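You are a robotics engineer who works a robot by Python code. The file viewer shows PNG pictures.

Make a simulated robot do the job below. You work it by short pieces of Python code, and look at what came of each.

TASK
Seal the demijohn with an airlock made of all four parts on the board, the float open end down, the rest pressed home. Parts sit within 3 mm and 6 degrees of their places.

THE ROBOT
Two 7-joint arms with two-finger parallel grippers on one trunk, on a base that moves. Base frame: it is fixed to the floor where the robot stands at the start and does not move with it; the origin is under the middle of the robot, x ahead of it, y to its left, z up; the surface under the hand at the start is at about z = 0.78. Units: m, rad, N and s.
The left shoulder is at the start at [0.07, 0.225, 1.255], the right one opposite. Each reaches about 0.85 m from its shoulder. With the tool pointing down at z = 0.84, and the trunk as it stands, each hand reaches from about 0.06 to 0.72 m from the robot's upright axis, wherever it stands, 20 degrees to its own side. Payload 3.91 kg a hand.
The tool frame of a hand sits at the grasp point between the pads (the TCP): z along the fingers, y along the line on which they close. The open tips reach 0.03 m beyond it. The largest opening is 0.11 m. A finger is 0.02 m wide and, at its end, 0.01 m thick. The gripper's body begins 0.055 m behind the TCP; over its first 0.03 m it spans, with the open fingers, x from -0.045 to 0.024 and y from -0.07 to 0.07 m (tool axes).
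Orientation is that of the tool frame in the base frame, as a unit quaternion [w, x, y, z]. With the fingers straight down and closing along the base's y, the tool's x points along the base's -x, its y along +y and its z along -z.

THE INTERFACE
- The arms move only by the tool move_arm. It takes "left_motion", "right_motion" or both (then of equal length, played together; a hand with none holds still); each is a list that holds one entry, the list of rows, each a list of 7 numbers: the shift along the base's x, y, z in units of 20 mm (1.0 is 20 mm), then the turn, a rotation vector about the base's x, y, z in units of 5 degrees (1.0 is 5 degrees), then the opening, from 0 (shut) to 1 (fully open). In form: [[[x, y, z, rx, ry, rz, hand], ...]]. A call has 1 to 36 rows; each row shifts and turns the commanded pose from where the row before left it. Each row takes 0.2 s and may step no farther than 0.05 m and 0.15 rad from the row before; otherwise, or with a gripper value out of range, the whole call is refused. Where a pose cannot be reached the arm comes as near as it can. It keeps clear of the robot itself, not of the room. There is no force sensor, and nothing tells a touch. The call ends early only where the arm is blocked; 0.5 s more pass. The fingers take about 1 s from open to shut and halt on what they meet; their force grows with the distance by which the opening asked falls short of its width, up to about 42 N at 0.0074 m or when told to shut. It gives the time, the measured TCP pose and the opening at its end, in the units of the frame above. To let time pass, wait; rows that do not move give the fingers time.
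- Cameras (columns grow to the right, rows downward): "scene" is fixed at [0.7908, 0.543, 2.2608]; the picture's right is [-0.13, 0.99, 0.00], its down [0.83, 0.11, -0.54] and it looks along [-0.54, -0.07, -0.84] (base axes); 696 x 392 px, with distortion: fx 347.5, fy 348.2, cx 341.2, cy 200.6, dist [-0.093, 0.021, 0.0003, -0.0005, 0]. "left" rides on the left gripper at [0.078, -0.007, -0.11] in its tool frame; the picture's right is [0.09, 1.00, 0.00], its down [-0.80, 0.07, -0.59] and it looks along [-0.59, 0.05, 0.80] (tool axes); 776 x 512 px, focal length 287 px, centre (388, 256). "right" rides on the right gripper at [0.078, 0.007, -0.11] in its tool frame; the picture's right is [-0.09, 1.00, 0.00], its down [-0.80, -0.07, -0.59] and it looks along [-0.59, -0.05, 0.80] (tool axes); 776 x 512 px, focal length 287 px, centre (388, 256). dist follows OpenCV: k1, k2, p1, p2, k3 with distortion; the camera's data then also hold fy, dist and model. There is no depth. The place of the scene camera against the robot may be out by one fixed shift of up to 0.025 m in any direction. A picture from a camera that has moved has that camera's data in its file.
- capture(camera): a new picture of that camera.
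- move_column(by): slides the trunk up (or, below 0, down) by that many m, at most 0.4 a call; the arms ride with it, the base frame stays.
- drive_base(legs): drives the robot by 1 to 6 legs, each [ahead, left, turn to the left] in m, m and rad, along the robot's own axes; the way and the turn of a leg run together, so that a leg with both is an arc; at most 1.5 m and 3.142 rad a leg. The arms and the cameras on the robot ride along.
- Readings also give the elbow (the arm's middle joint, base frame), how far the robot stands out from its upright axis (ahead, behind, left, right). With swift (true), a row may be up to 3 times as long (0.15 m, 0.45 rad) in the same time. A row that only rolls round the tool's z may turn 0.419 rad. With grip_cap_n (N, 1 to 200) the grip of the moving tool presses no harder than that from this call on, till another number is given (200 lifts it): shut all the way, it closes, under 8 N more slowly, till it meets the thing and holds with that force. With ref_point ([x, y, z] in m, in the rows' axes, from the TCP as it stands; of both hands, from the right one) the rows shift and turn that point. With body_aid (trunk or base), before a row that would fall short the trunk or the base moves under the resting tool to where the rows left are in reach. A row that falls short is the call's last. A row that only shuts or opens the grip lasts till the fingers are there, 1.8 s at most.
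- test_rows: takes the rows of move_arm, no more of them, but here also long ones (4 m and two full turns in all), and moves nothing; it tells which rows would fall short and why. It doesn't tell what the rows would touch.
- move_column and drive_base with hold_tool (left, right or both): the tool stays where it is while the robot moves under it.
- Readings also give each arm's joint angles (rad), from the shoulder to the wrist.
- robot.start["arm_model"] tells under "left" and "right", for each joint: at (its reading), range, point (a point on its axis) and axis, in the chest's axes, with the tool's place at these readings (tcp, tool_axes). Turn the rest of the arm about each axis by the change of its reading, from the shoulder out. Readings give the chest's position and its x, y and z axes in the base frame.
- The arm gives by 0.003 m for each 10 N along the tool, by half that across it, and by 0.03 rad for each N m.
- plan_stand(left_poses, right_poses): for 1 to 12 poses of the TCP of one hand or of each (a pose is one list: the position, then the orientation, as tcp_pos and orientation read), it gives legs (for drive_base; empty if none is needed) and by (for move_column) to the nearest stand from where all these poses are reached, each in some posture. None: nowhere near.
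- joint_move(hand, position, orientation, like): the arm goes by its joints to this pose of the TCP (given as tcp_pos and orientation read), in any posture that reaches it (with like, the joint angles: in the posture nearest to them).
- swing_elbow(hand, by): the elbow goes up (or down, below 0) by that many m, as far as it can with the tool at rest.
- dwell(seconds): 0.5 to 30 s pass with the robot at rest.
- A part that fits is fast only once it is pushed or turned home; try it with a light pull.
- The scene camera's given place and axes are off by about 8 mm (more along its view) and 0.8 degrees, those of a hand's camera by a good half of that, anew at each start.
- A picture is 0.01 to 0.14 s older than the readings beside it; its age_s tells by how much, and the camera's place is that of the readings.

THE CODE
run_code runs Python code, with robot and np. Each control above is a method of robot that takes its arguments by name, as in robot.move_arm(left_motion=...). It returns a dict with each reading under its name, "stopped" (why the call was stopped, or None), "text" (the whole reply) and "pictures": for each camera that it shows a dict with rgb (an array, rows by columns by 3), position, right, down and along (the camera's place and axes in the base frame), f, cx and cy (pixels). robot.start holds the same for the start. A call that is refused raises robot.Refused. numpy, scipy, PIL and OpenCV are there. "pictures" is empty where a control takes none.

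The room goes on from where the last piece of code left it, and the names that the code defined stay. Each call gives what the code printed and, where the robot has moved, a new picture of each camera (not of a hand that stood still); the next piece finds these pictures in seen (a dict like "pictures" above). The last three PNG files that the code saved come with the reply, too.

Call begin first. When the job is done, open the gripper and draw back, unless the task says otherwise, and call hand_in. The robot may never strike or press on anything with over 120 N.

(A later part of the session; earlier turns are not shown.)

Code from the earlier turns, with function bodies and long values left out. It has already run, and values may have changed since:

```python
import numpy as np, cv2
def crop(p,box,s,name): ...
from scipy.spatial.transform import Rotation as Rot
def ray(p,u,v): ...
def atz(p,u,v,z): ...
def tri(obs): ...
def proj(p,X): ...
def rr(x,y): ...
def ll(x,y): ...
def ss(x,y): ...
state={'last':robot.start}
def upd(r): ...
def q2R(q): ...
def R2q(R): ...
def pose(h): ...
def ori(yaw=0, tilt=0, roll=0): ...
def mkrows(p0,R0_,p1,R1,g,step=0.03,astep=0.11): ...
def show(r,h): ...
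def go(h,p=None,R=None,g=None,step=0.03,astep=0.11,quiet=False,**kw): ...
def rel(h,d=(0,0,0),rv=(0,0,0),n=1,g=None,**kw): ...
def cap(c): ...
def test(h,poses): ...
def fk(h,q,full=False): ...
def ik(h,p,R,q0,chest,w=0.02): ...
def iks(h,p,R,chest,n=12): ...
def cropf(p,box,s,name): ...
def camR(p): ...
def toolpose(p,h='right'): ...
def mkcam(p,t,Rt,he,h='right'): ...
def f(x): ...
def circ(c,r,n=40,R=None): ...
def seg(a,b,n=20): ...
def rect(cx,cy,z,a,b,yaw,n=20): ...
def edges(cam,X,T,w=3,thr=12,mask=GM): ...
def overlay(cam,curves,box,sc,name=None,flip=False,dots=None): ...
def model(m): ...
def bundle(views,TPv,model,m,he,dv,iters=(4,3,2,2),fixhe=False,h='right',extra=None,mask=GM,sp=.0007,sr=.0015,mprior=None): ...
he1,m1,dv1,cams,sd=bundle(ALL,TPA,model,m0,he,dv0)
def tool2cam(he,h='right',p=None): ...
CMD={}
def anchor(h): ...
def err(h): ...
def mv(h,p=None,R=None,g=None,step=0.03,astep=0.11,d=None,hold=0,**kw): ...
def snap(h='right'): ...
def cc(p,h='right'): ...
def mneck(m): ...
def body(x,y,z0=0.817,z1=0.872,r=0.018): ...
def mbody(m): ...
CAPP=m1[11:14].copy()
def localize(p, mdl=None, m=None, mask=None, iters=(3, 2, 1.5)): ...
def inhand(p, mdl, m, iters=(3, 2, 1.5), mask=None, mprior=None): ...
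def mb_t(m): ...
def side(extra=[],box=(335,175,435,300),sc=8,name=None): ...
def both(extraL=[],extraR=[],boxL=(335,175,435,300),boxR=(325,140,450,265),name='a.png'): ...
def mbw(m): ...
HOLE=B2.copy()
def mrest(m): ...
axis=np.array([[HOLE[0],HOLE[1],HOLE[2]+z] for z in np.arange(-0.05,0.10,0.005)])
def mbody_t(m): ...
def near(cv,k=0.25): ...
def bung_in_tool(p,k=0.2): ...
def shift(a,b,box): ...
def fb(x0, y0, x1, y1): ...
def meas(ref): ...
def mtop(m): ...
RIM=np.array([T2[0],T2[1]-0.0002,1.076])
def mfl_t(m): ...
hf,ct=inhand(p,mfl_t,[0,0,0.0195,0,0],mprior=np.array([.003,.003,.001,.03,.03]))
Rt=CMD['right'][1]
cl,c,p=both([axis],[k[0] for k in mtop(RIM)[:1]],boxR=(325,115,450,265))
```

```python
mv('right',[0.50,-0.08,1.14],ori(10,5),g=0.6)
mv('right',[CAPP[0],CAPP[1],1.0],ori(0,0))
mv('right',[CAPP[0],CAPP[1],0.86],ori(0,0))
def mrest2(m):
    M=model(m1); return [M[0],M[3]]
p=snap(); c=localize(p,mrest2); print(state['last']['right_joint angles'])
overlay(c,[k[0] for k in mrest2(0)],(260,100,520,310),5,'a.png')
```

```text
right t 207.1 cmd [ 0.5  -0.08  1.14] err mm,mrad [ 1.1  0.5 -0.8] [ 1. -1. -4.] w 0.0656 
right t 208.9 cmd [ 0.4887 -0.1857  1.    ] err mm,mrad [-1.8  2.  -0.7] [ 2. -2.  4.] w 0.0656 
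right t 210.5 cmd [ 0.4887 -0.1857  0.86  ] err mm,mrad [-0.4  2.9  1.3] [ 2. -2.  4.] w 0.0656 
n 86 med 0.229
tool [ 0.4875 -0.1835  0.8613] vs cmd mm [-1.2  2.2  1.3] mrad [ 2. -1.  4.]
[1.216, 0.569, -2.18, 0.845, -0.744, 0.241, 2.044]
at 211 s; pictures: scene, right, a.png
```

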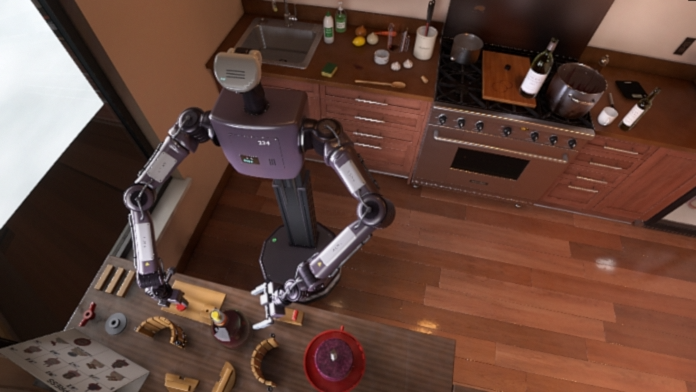

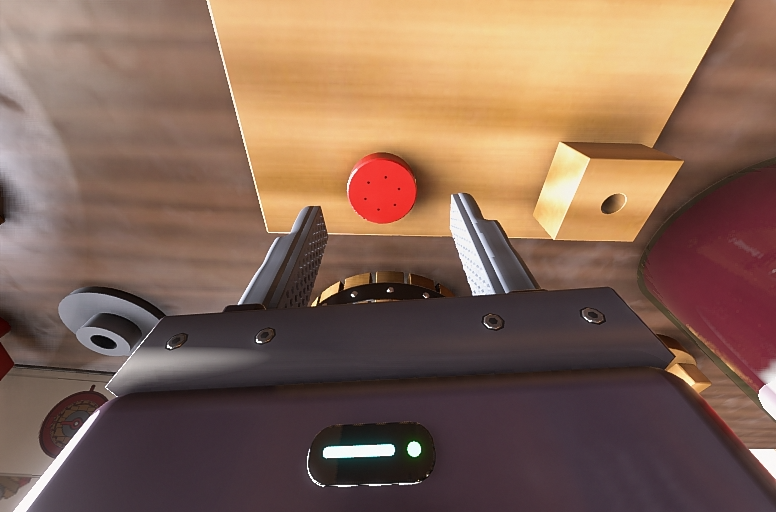

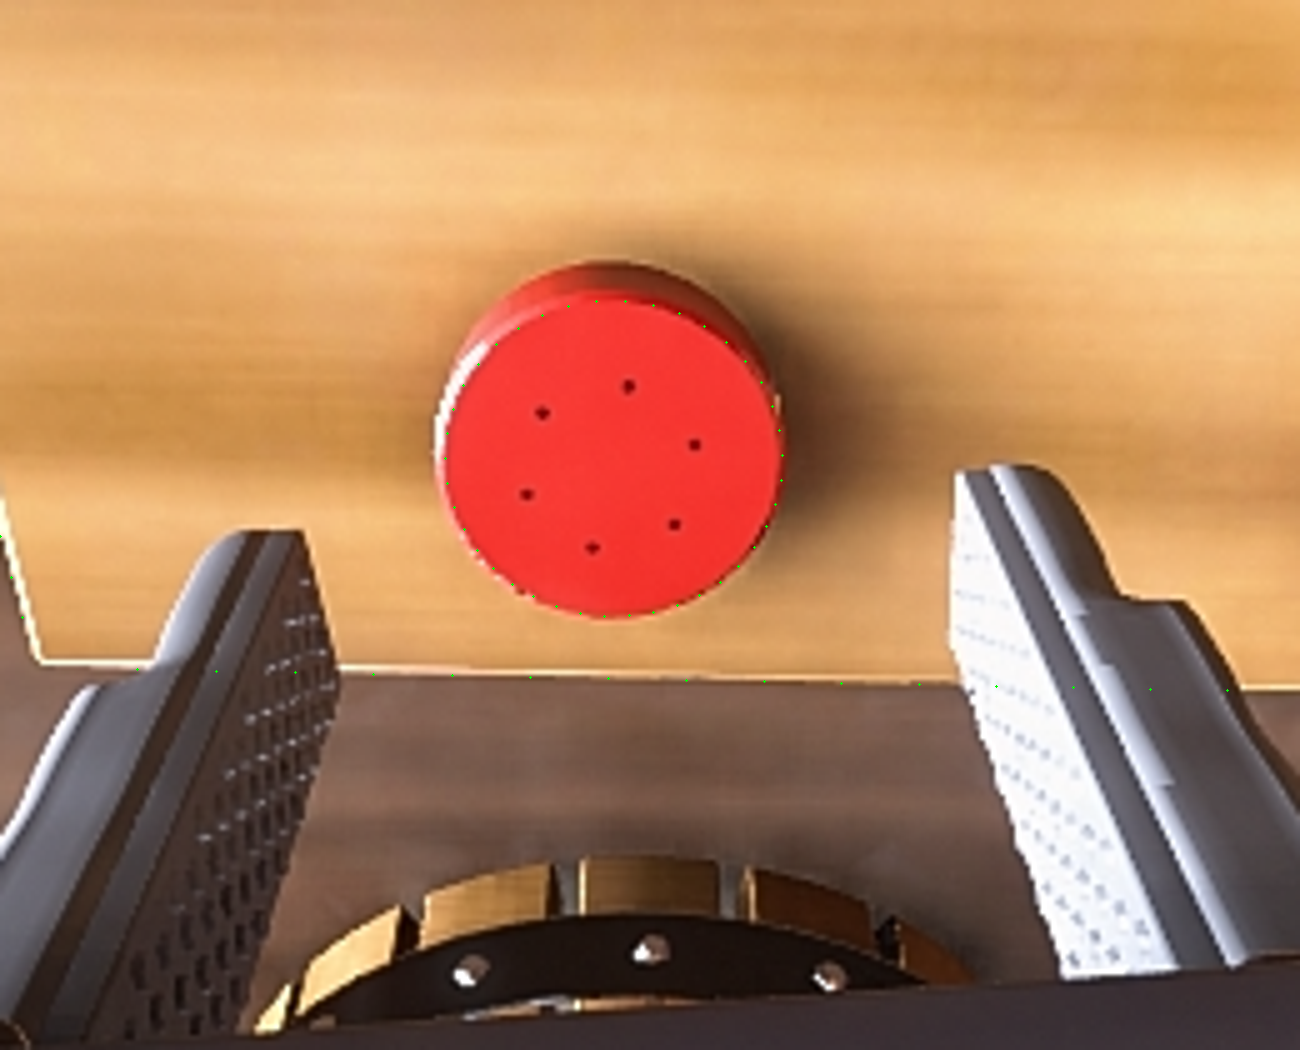

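```python
mv('right',[CAPP[0]+0.001,CAPP[1]-0.0026,0.826],step=0.012)
p=snap(); c=localize(p,mrest2)
d=np.array([CAPP[0],CAPP[1]-0.0005,0.8195])-c['t']; print(d)
mv('right',d=d,step=0.003)
p=snap(); c=localize(p,mrest2)
overlay(c,[k[0] for k in mrest2(0)],(290,140,490,300),6,'a.png')
```

```text
right t 212.7 cmd [ 0.4897 -0.1883  0.826 ] err mm,mrad [-0.6  2.5  0.8] [ 2. -2.  4.] w 0.0656 
n 69 med 0.225
tool [ 0.4886 -0.1869  0.827 ] vs cmd mm [-1.1  1.3  1. ] mrad [-0. -1.  4.]
[ 0.00013906  0.0007564  -0.00753332]
right t 214.1 cmd [ 0.4898 -0.1875  0.8185] err mm,mrad [-1.9  2.2  1.1] [2. 0. 4.] w 0.0656 
n 67 med 0.131
tool [ 0.4882 -0.1857  0.8192] vs cmd mm [-1.6  1.8  0.8] mrad [ 2. -1.  3.]
at 215 s; pictures: scene, right, a.png
```

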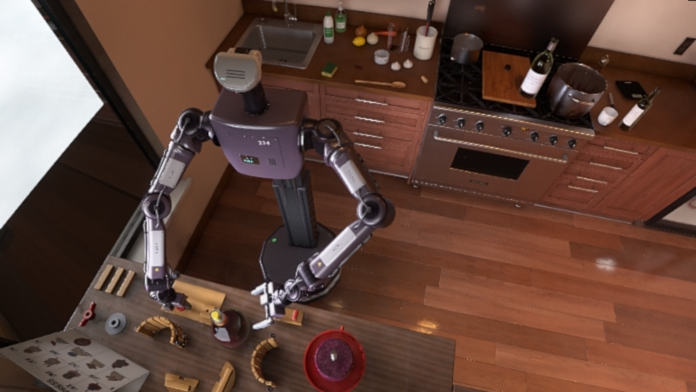

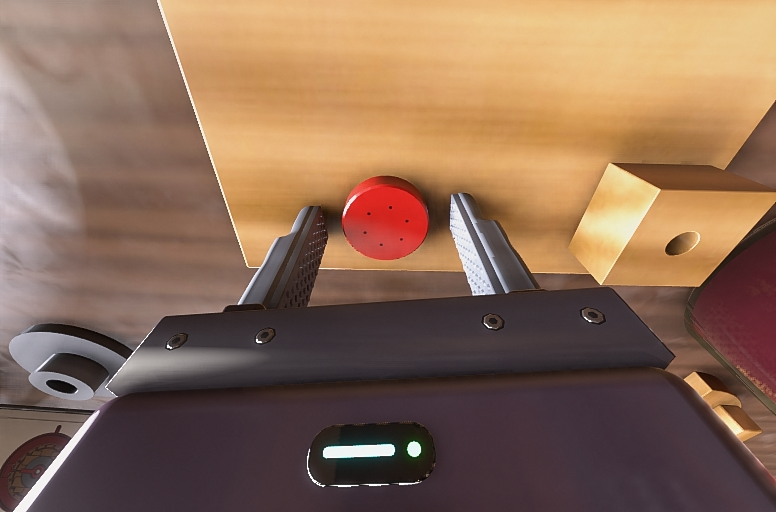

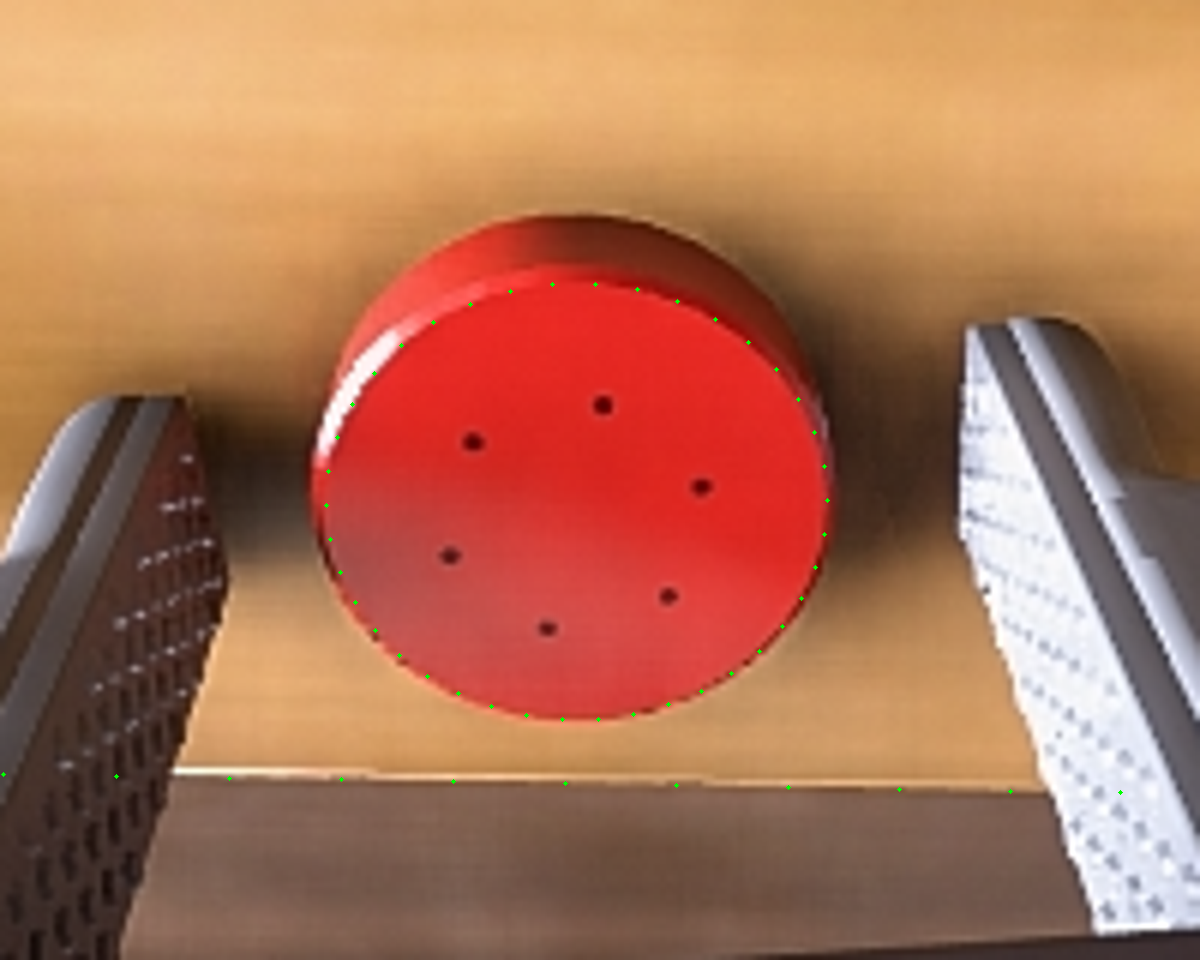

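```python
mv('right',g=0.46)
mv('right',g=0.0,grip_cap_n=6)
mv('right',g=0.0,hold=2,grip_cap_n=30)
mv('right',d=[0,0,0.04],step=0.01)
p=snap()
def mcap_t(m):
    top=np.array(m[:3]); R=Rot.from_rotvec([m[3],m[4],0]); ax=R.apply([0,0,1])
    return [near(circ(top+ax*0.012,0.0222,60,R),-0.2),circ(top+ax*0.0004,0.0215,60,R)]
hc,ct=inhand(p,mcap_t,[0,0,0.0177,0,0],mprior=np.array([.003,.003,.001,.02,.02])); print(hc.round(4))
overlay(ct,[k[0] for k in mcap_t(hc)],(320,150,450,280),7,'b.png')
if state['last']['right_gripper_width']>0.04:
    mv('right',[0.495,-0.12,1.14],ori(10))
    mv('right',[RIM[0],RIM[1],1.14],ori(18))
    mv('right',[RIM[0],RIM[1],1.115],ori(18),step=0.01)
    cl,c,p=both([axis],[k[0] for k in mtop(RIM)[:1]+mbw(HOLE)[:1]],boxR=(325,115,450,275))
```

```text
right t 216.1 cmd [ 0.4898 -0.1875  0.8185] err mm,mrad [-1.   1.4  0.3] [ 4.  4. -6.] w 0.0509 
right t 217.1 cmd [ 0.4898 -0.1875  0.8185] err mm,mrad [-0.9  1.6  0.7] [-2.  0. -6.] w 0.0426 
right t 217.8 cmd [ 0.4898 -0.1875  0.8185] err mm,mrad [-0.5  2.5 -0.1] [-2.  0. -6.] w 0.0425 
right t 219.3 cmd [ 0.4898 -0.1875  0.8585] err mm,mrad [0.3 2.3 0.9] [-2.  0. -6.] w 0.0425 
n 79 med 0.282
[-0.0005  0.0003  0.0173  0.0113  0.0226]
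right t 222.9 cmd [ 0.495 -0.12   1.14 ] err mm,mrad [-1.7  0.2 -0.6] [-0.  4. -6.] w 0.0425 
right t 225.3 cmd [0.5588 0.08   1.14  ] err mm,mrad [-1.3  1.7 -0.9] [ 5. -3. -5.] w 0.0425 
right t 226.3 cmd [0.5588 0.08   1.115 ] err mm,mrad [-0.7  0.9 -0.2] [ 5. -3. -5.] w 0.0425 
tool [0.5583 0.0805 1.1153] vs cmd [-0.5  0.5  0.3]
at 227 s; pictures: scene, right, b.png, a.png
```

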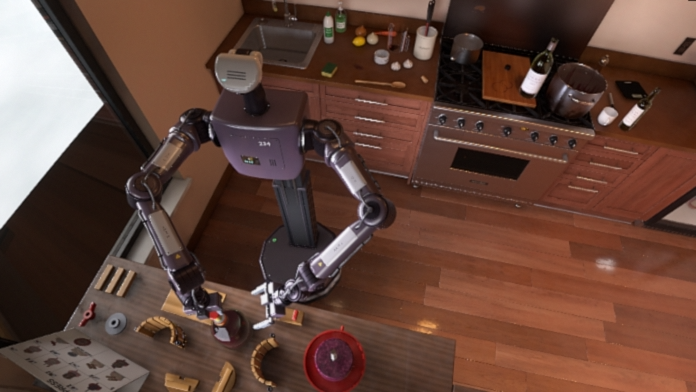

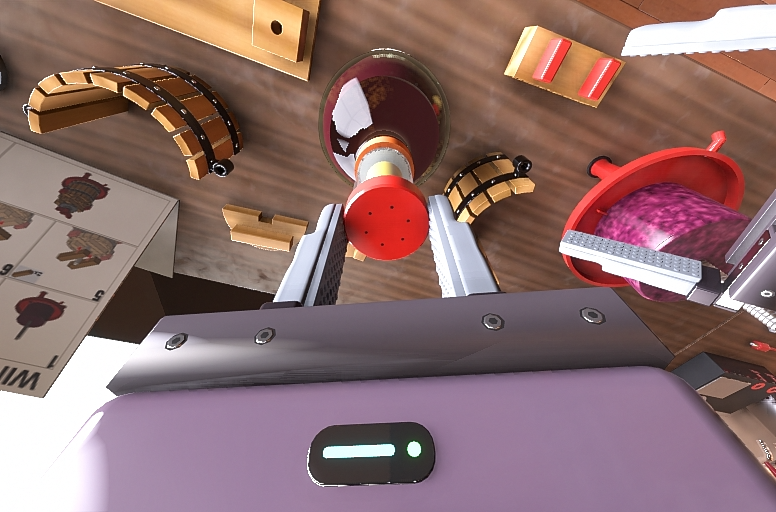

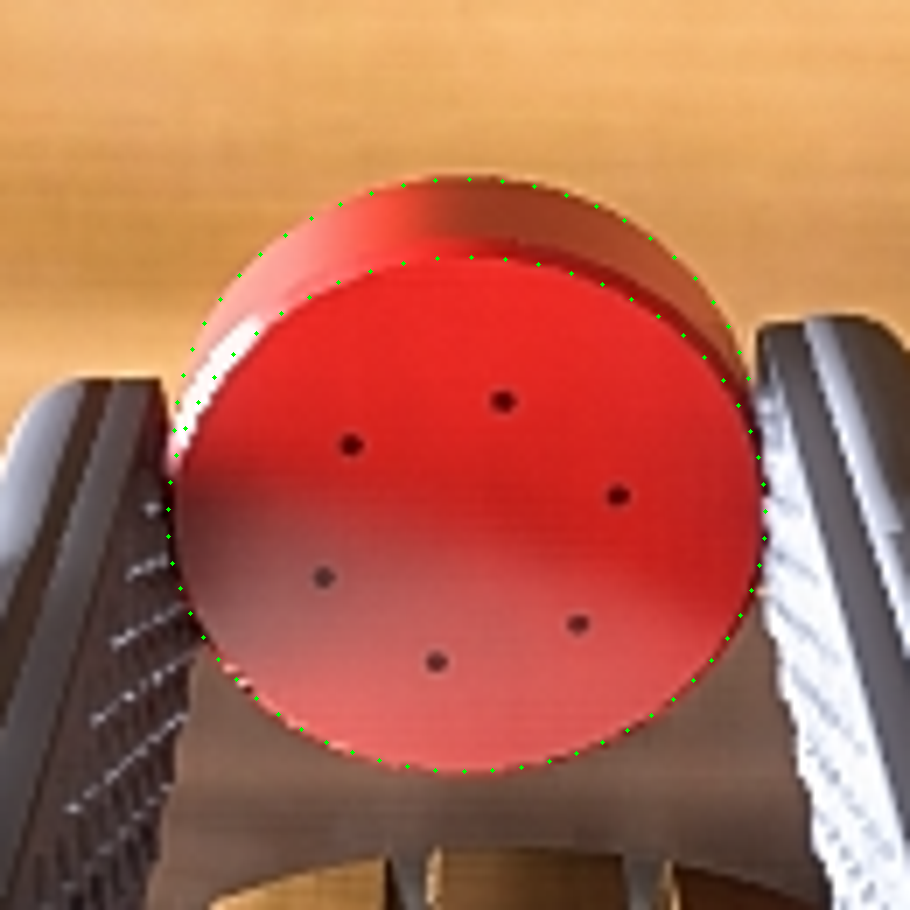

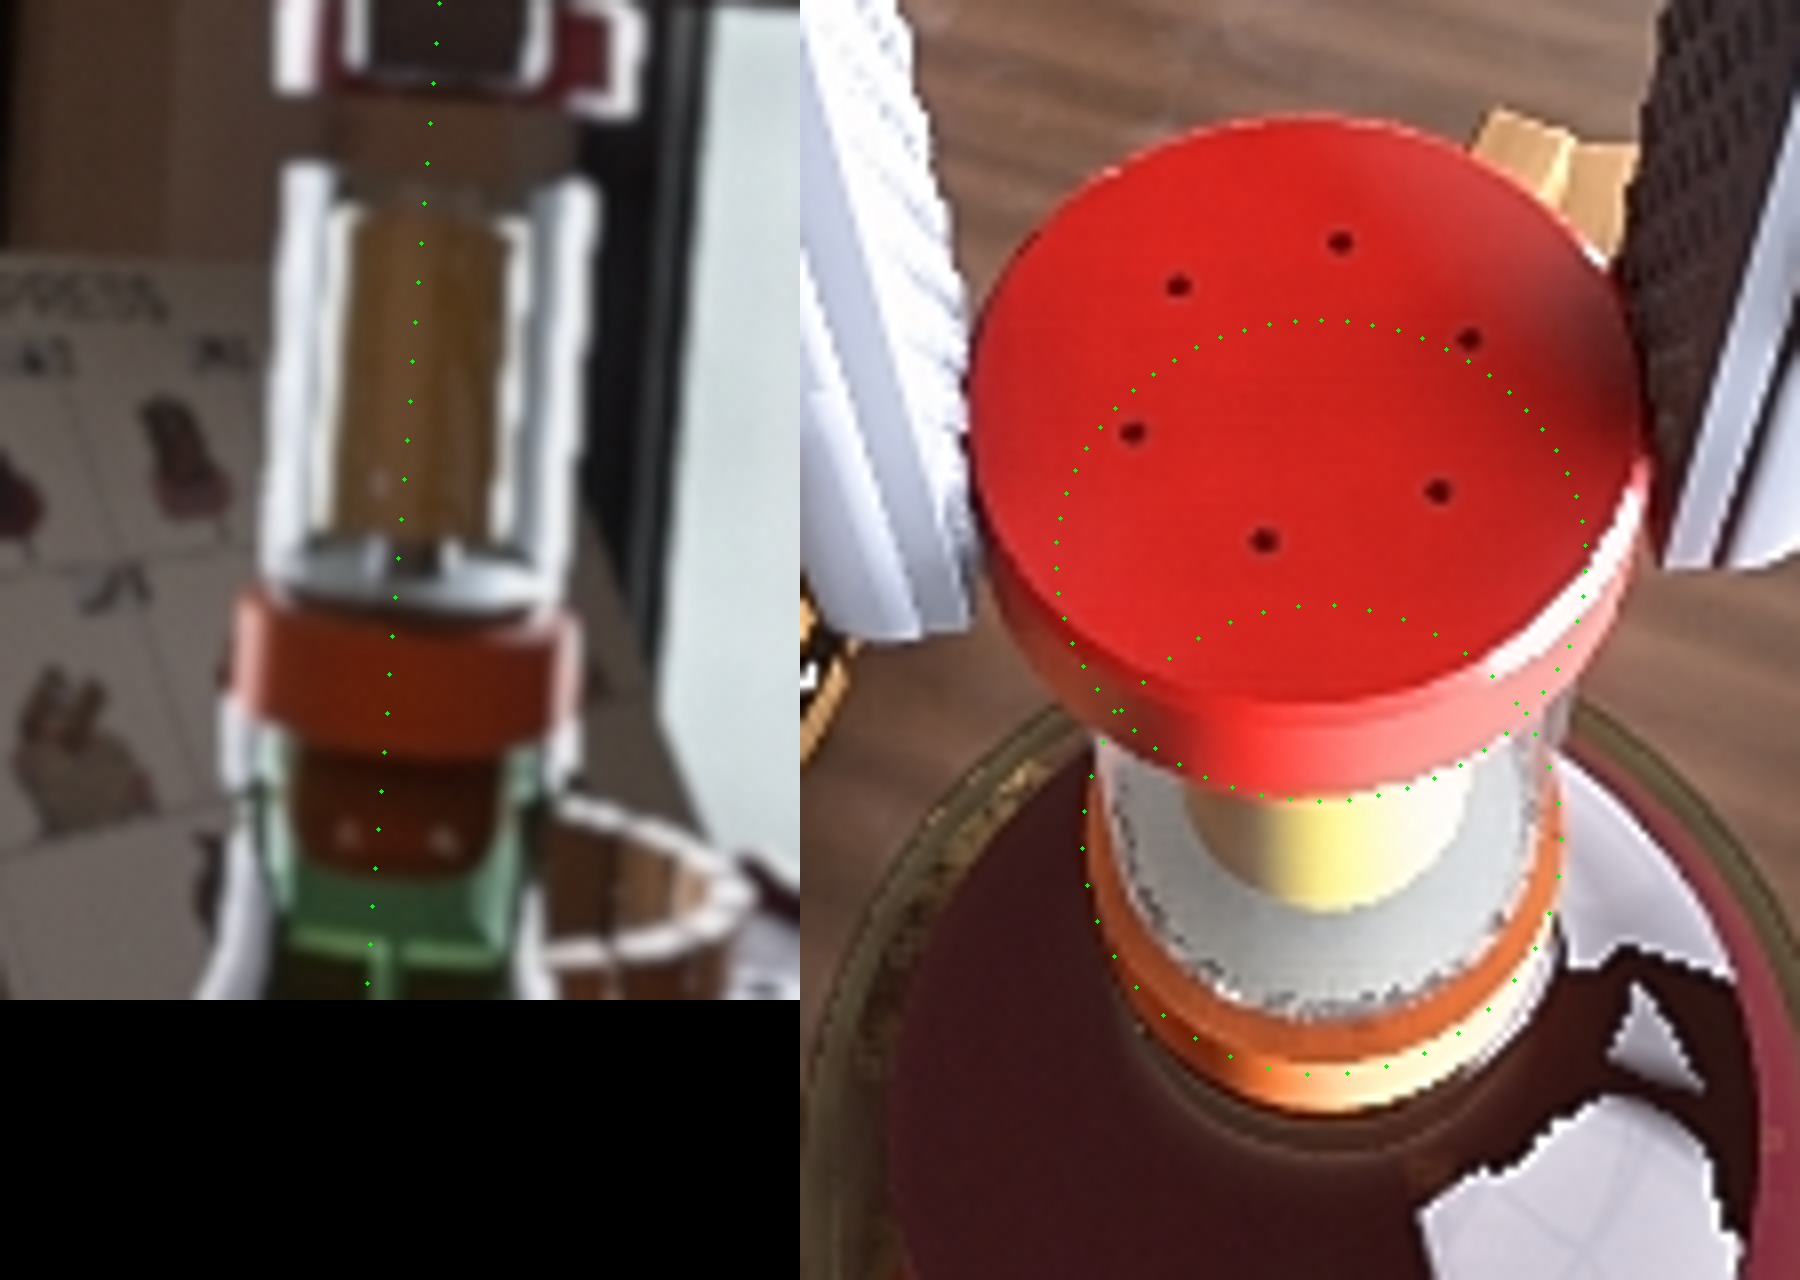

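```python
mm,ct=bung_in_tool(p,0.1)
print(inhand(p,mcap_t,hc,mprior=np.array([.003,.003,.001,.02,.02]))[0].round(4))
Rt=CMD['right'][1]
print('tilt of tool',(toolpose(p)[1].inv().apply([0,0,-1])).round(4))
mv('right',d=Rt.apply([-0.0012,-0.001,0])+[0,0,-0.006],step=0.002)
cl,c,p=both([axis],[k[0] for k in mtop(RIM)[:1]+mbw(HOLE)[:1]],boxR=(325,115,450,275))
mm,ct=bung_in_tool(p,0.1)
```

```text
n 42 med 0.109
bung in tool by readings [ 0.0005 -0.0011  0.0943] by picture [-0.0004 -0.0013  0.0943]
n 80 med 0.346
[-0.0005  0.0006  0.0173  0.0155  0.032 ]
tilt of tool [ 0.0051 -0.0029  1.    ]
right t 228.4 cmd [0.5602 0.0794 1.109 ] err mm,mrad [0.6 1.7 0.7] [ 5. -3. -5.] w 0.0425 
tool [0.5601 0.081  1.11  ] vs cmd [-0.2  1.6  1. ]
n 40 med 0.111
bung in tool by readings [ 0.0023 -0.0011  0.089 ] by picture [ 0.002  -0.0007  0.0889]
at 229 s; pictures: scene, right, a.png
```

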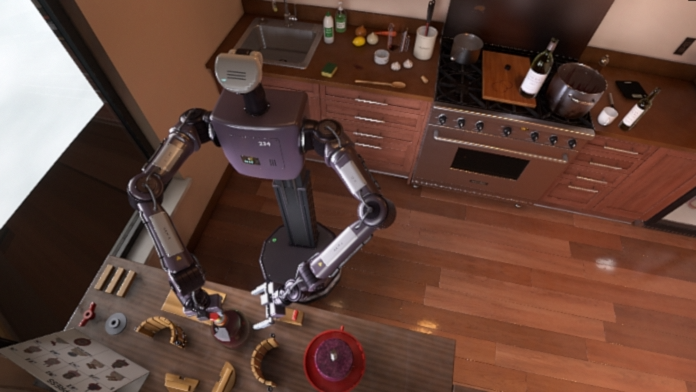

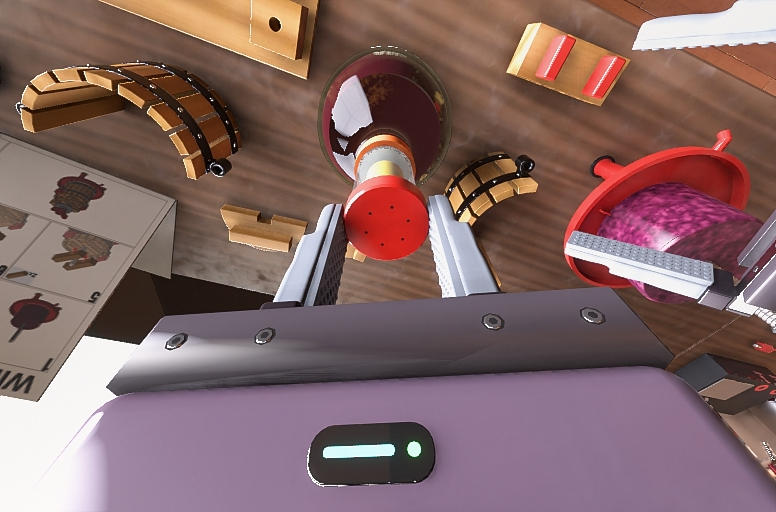

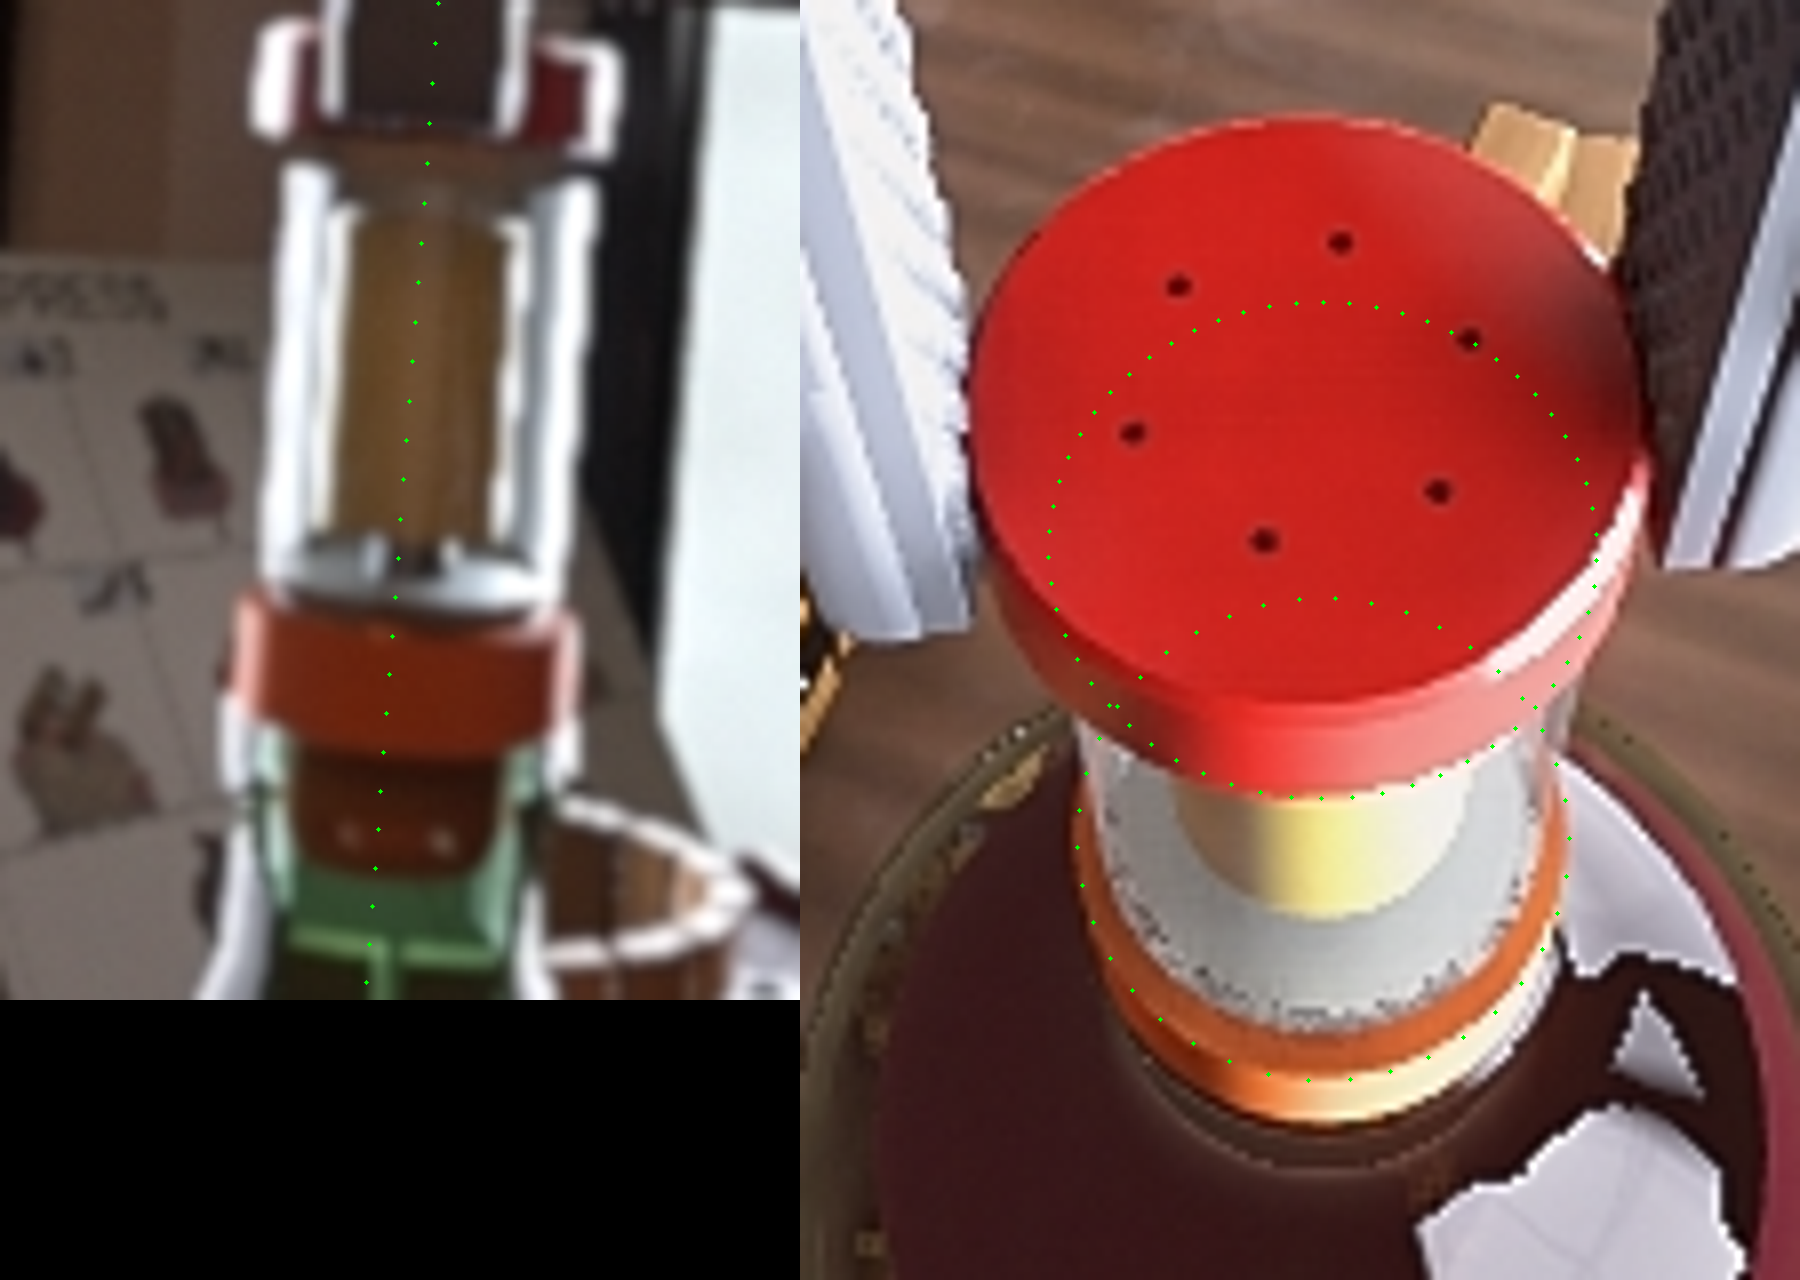

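```python
mv('right',d=Rt.apply([0.0009,-0.0006,0])+[0,0,-0.0018],step=0.001)
cl,c,p=both([axis],[k[0] for k in mtop(RIM)[:1]+mbw(HOLE)[:1]],boxR=(325,115,450,275))
mm,ct=bung_in_tool(p,0.1)
```

```text
right t 230.2 cmd [0.5596 0.0786 1.1072] err mm,mrad [-0.4  2.9  0.6] [ 5. -3. -5.] w 0.0425 
tool [0.559  0.0809 1.1077] vs cmd [-0.6  2.3  0.5]
n 41 med 0.13
bung in tool by readings [ 0.0012 -0.0012  0.0867] by picture [0.0011 0.0001 0.0867]
at 231 s; pictures: scene, a.png
```

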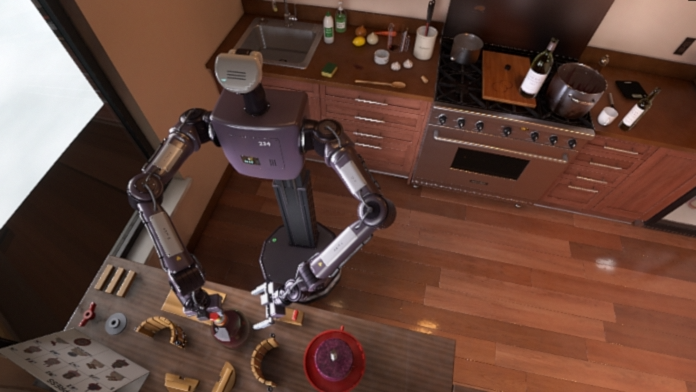

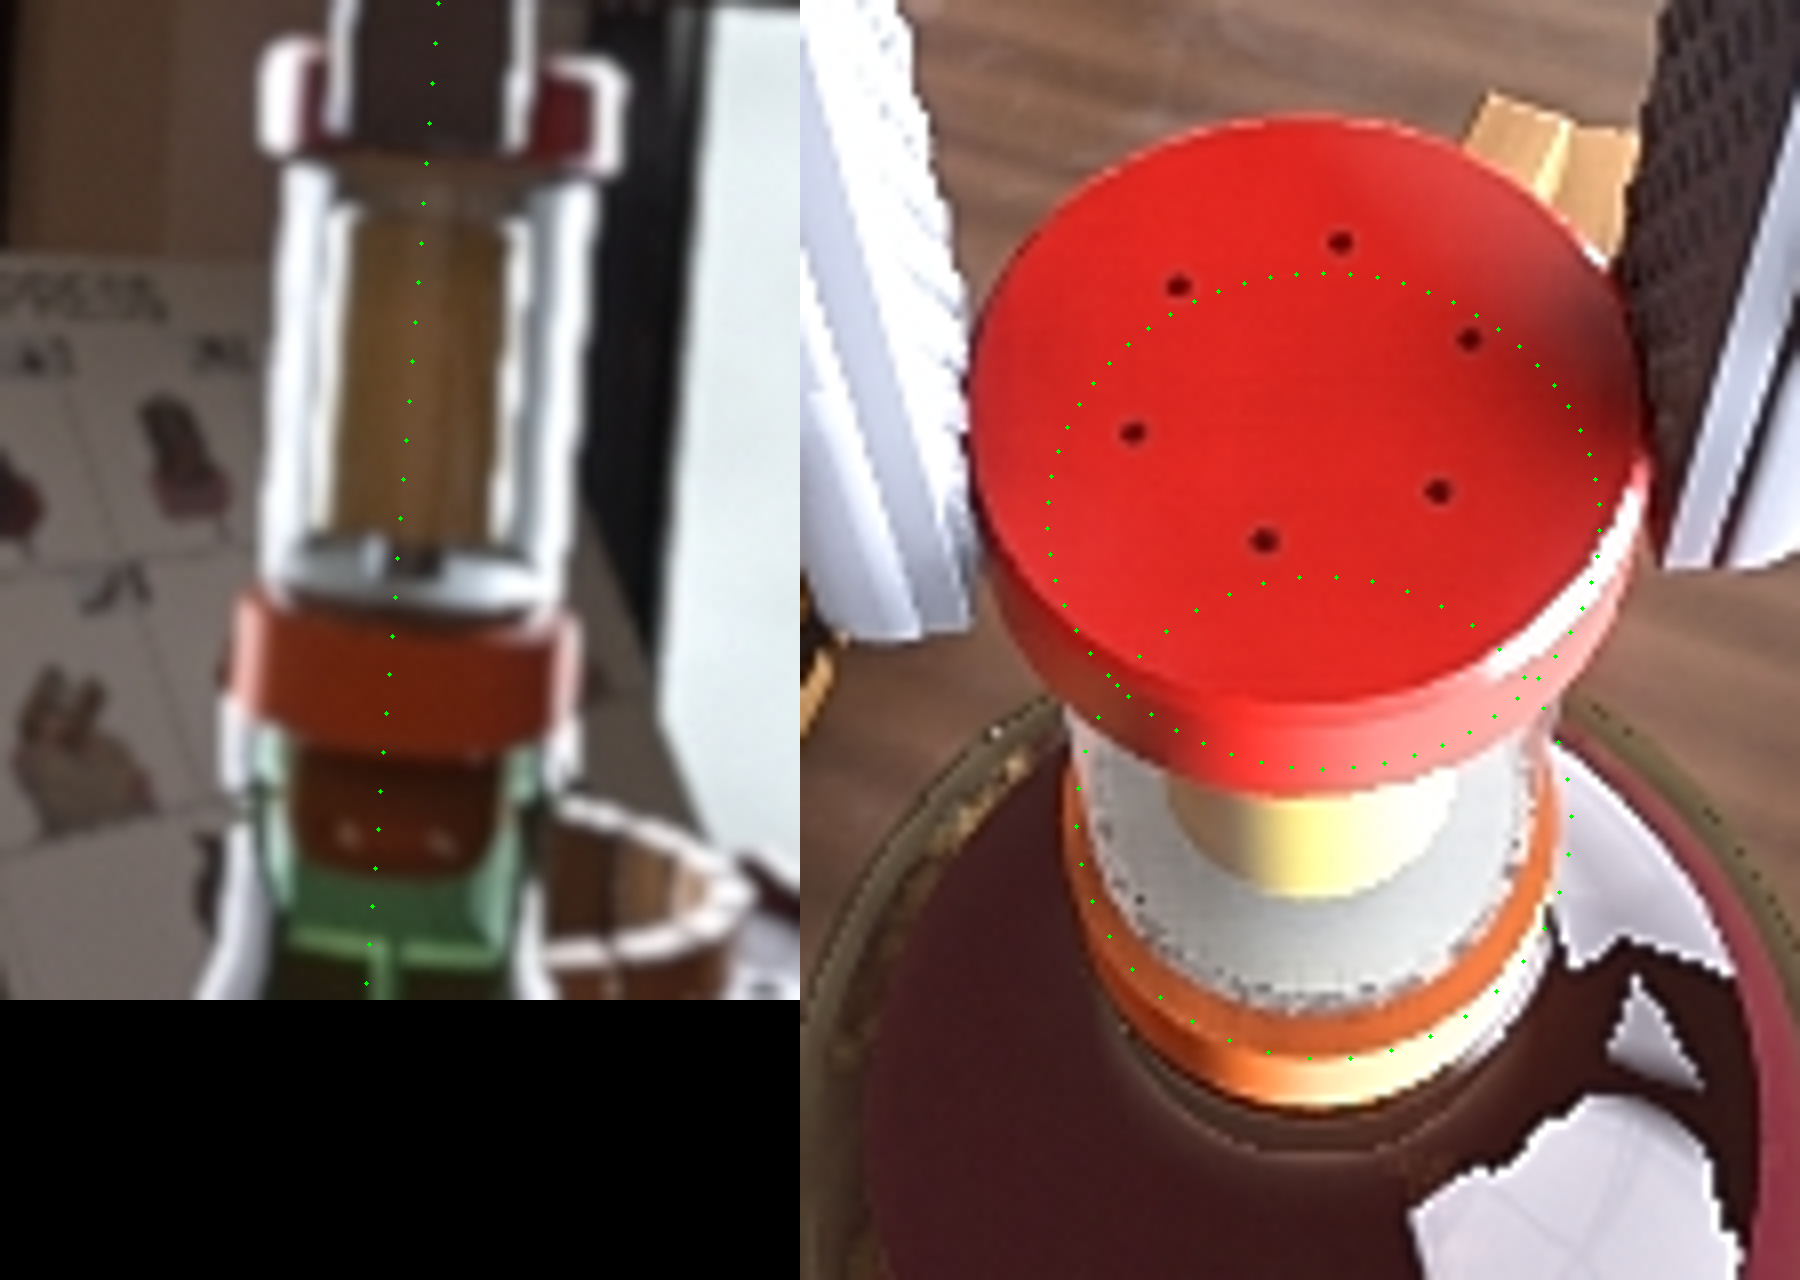

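```python
for i in range(14):
    r=mv('right',d=[0,0,-0.0015],step=0.0008,hold=1); print('    z',r['right_tcp_pos'][2])
    e=err('right')[0][2]
    if e>8.5 or (e>4 and r['right_tcp_pos'][2]>1.104): break
cl,c,p=both([axis],[k[0] for k in mtop(RIM)[:1]+mbw(HOLE)[:1]],boxR=(325,115,450,275))
print(inhand(p,mcap_t,hc,mprior=np.array([.003,.003,.001,.02,.02]))[0].round(4))
```

```text
right t 232.1 cmd [0.5596 0.0786 1.1057] err mm,mrad [-0.1  2.2  0.2] [ 5. -3. -5.] w 0.0425 
    z 1.1059
right t 232.8 cmd [0.5596 0.0786 1.1042] err mm,mrad [2.1 2.4 0.3] [ 5. -3. -5.] w 0.0425 
    z 1.1045
right t 233.5 cmd [0.5596 0.0786 1.1027] err mm,mrad [1.  2.2 0.3] [ 5. -3. -5.] w 0.0425 
    z 1.103
right t 234.4 cmd [0.5596 0.0786 1.1012] err mm,mrad [-0.5  1.9  0. ] [ 5. -3. -5.] w 0.0425 
    z 1.1012
right t 235.2 cmd [0.5596 0.0786 1.0997] err mm,mrad [-0.7  3.4 -0.2] [ 5. -3. -5.] w 0.0425 
    z 1.0995
right t 236.2 cmd [0.5596 0.0786 1.0982] err mm,mrad [-0.4  3.8 -0.5] [ 5. -3. -5.] w 0.0425 
    z 1.0977
right t 236.9 cmd [0.5596 0.0786 1.0967] err mm,mrad [-0.7  2.5  0.6] [ 5. -3. -5.] w 0.0425 
    z 1.0973
right t 237.6 cmd [0.5596 0.0786 1.0952] err mm,mrad [-1.3  1.3 -0.1] [ 5. -3. -5.] w 0.0425 
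    z 1.0951
right t 238.3 cmd [0.5596 0.0786 1.0937] err mm,mrad [-1.4  1.6  1.1] [ 5. -3. -5.] w 0.0425 
    z 1.0948
right t 239.0 cmd [0.5596 0.0786 1.0922] err mm,mrad [-1.3  1.7  2.6] [ 5. -3. -5.] w 0.0425 
    z 1.0948
right t 239.7 cmd [0.5596 0.0786 1.0907] err mm,mrad [-1.2  1.7  4. ] [ 5. -5. -5.] w 0.0425 
    z 1.0947
right t 240.4 cmd [0.5596 0.0786 1.0892] err mm,mrad [-1.2  1.6  5.6] [ 7. -3. -7.] w 0.0425 
    z 1.0948
right t 241.1 cmd [0.5596 0.0786 1.0877] err mm,mrad [-1.2  1.7  7.1] [ 5. -3. -7.] w 0.0425 
    z 1.0948
right t 241.9 cmd [0.5596 0.0786 1.0862] err mm,mrad [-1.1  1.7  8.5] [ 5. -3. -7.] w 0.0425 
    z 1.0947
tool [0.559  0.0804 1.0947] vs cmd [-0.6  1.9  8.5]
n 81 med 0.346
[-0.0005  0.0006  0.0172  0.0152  0.0321]
at 243 s; pictures: scene, right, a.png
```

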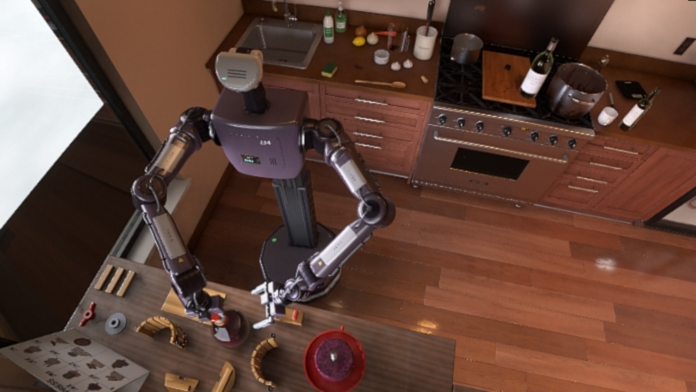

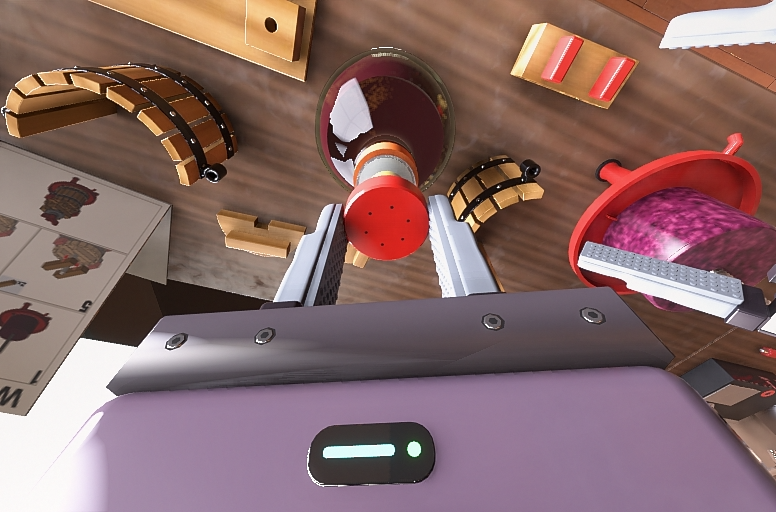

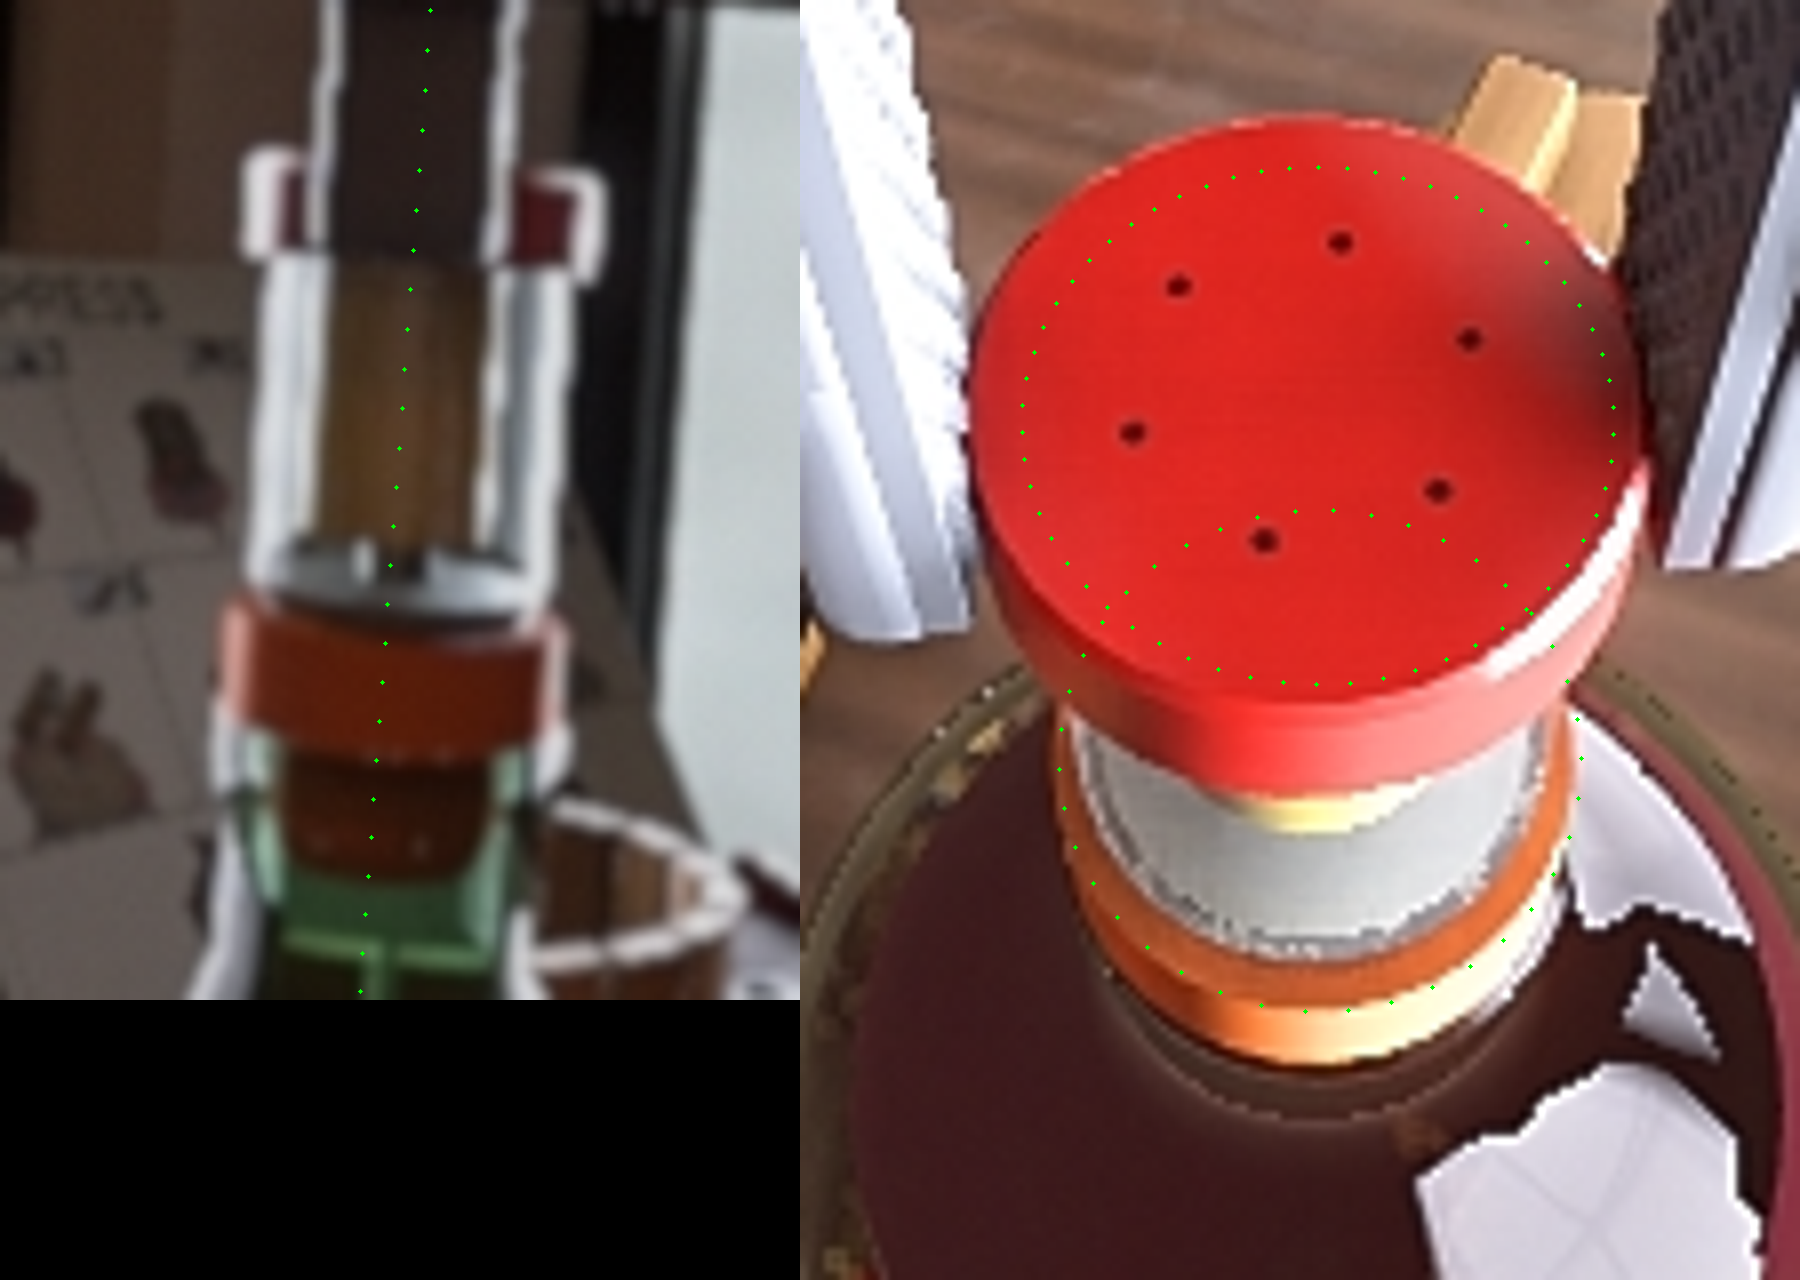

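```python
BOX=dict(neck=fb(200,900,560,1100),bung=fb(290,680,510,890),body=fb(250,480,580,620),cap=fb(230,130,620,300))
xy=CMD['right'][0][:2]
mv('right',[*xy,1.084],step=0.001,hold=1)
mv('right',[*xy,1.0935],step=0.002,hold=1)
ref=snap('left')['rgb']
for z in (1.0947,1.0955,1.0963,1.097):
    r=mv('right',[*xy,z],step=0.001,hold=1); print('   z',r['right_tcp_pos'][2]); meas(ref)
cl,c,p=both([axis],[],boxR=(325,115,450,275))
```

```text
right t 243.8 cmd [0.5596 0.0786 1.084 ] err mm,mrad [-1.1  1.6 10.7] [ 5. -5. -5.] w 0.0425 
right t 245.1 cmd [0.5596 0.0786 1.0935] err mm,mrad [-0.9  1.6  1.4] [ 5. -3. -5.] w 0.0425 
right t 246.3 cmd [0.5596 0.0786 1.0947] err mm,mrad [-1.   1.8  0.2] [ 3. -4. -5.] w 0.0425 
   z 1.0949
   up px vs neck: {'neck': 0.0, 'bung': 0.06, 'body': 0.06, 'cap': -0.05}
right t 247.3 cmd [0.5596 0.0786 1.0955] err mm,mrad [-0.9  1.7 -0.4] [ 1. -4. -7.] w 0.0425 
   z 1.0951
   up px vs neck: {'neck': 0.0, 'bung': 0.17, 'body': 0.16, 'cap': 0.2}
right t 248.3 cmd [0.5596 0.0786 1.0963] err mm,mrad [ 0.2  3.  -1.5] [ 1. -4. -7.] w 0.0425 
   z 1.0948
   up px vs neck: {'neck': 0.0, 'bung': 0.18, 'body': 0.13, 'cap': 0.25}
right t 249.3 cmd [0.5596 0.0786 1.097 ] err mm,mrad [ 0.3  3.  -2.2] [-1. -4. -7.] w 0.0425 
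   z 1.0948
   up px vs neck: {'neck': 0.0, 'bung': 0.22, 'body': 0.12, 'cap': 0.29}
tool [0.5594 0.0801 1.0951] vs cmd [-0.2  1.6 -1.9]
at 251 s; pictures: scene, a.png
```

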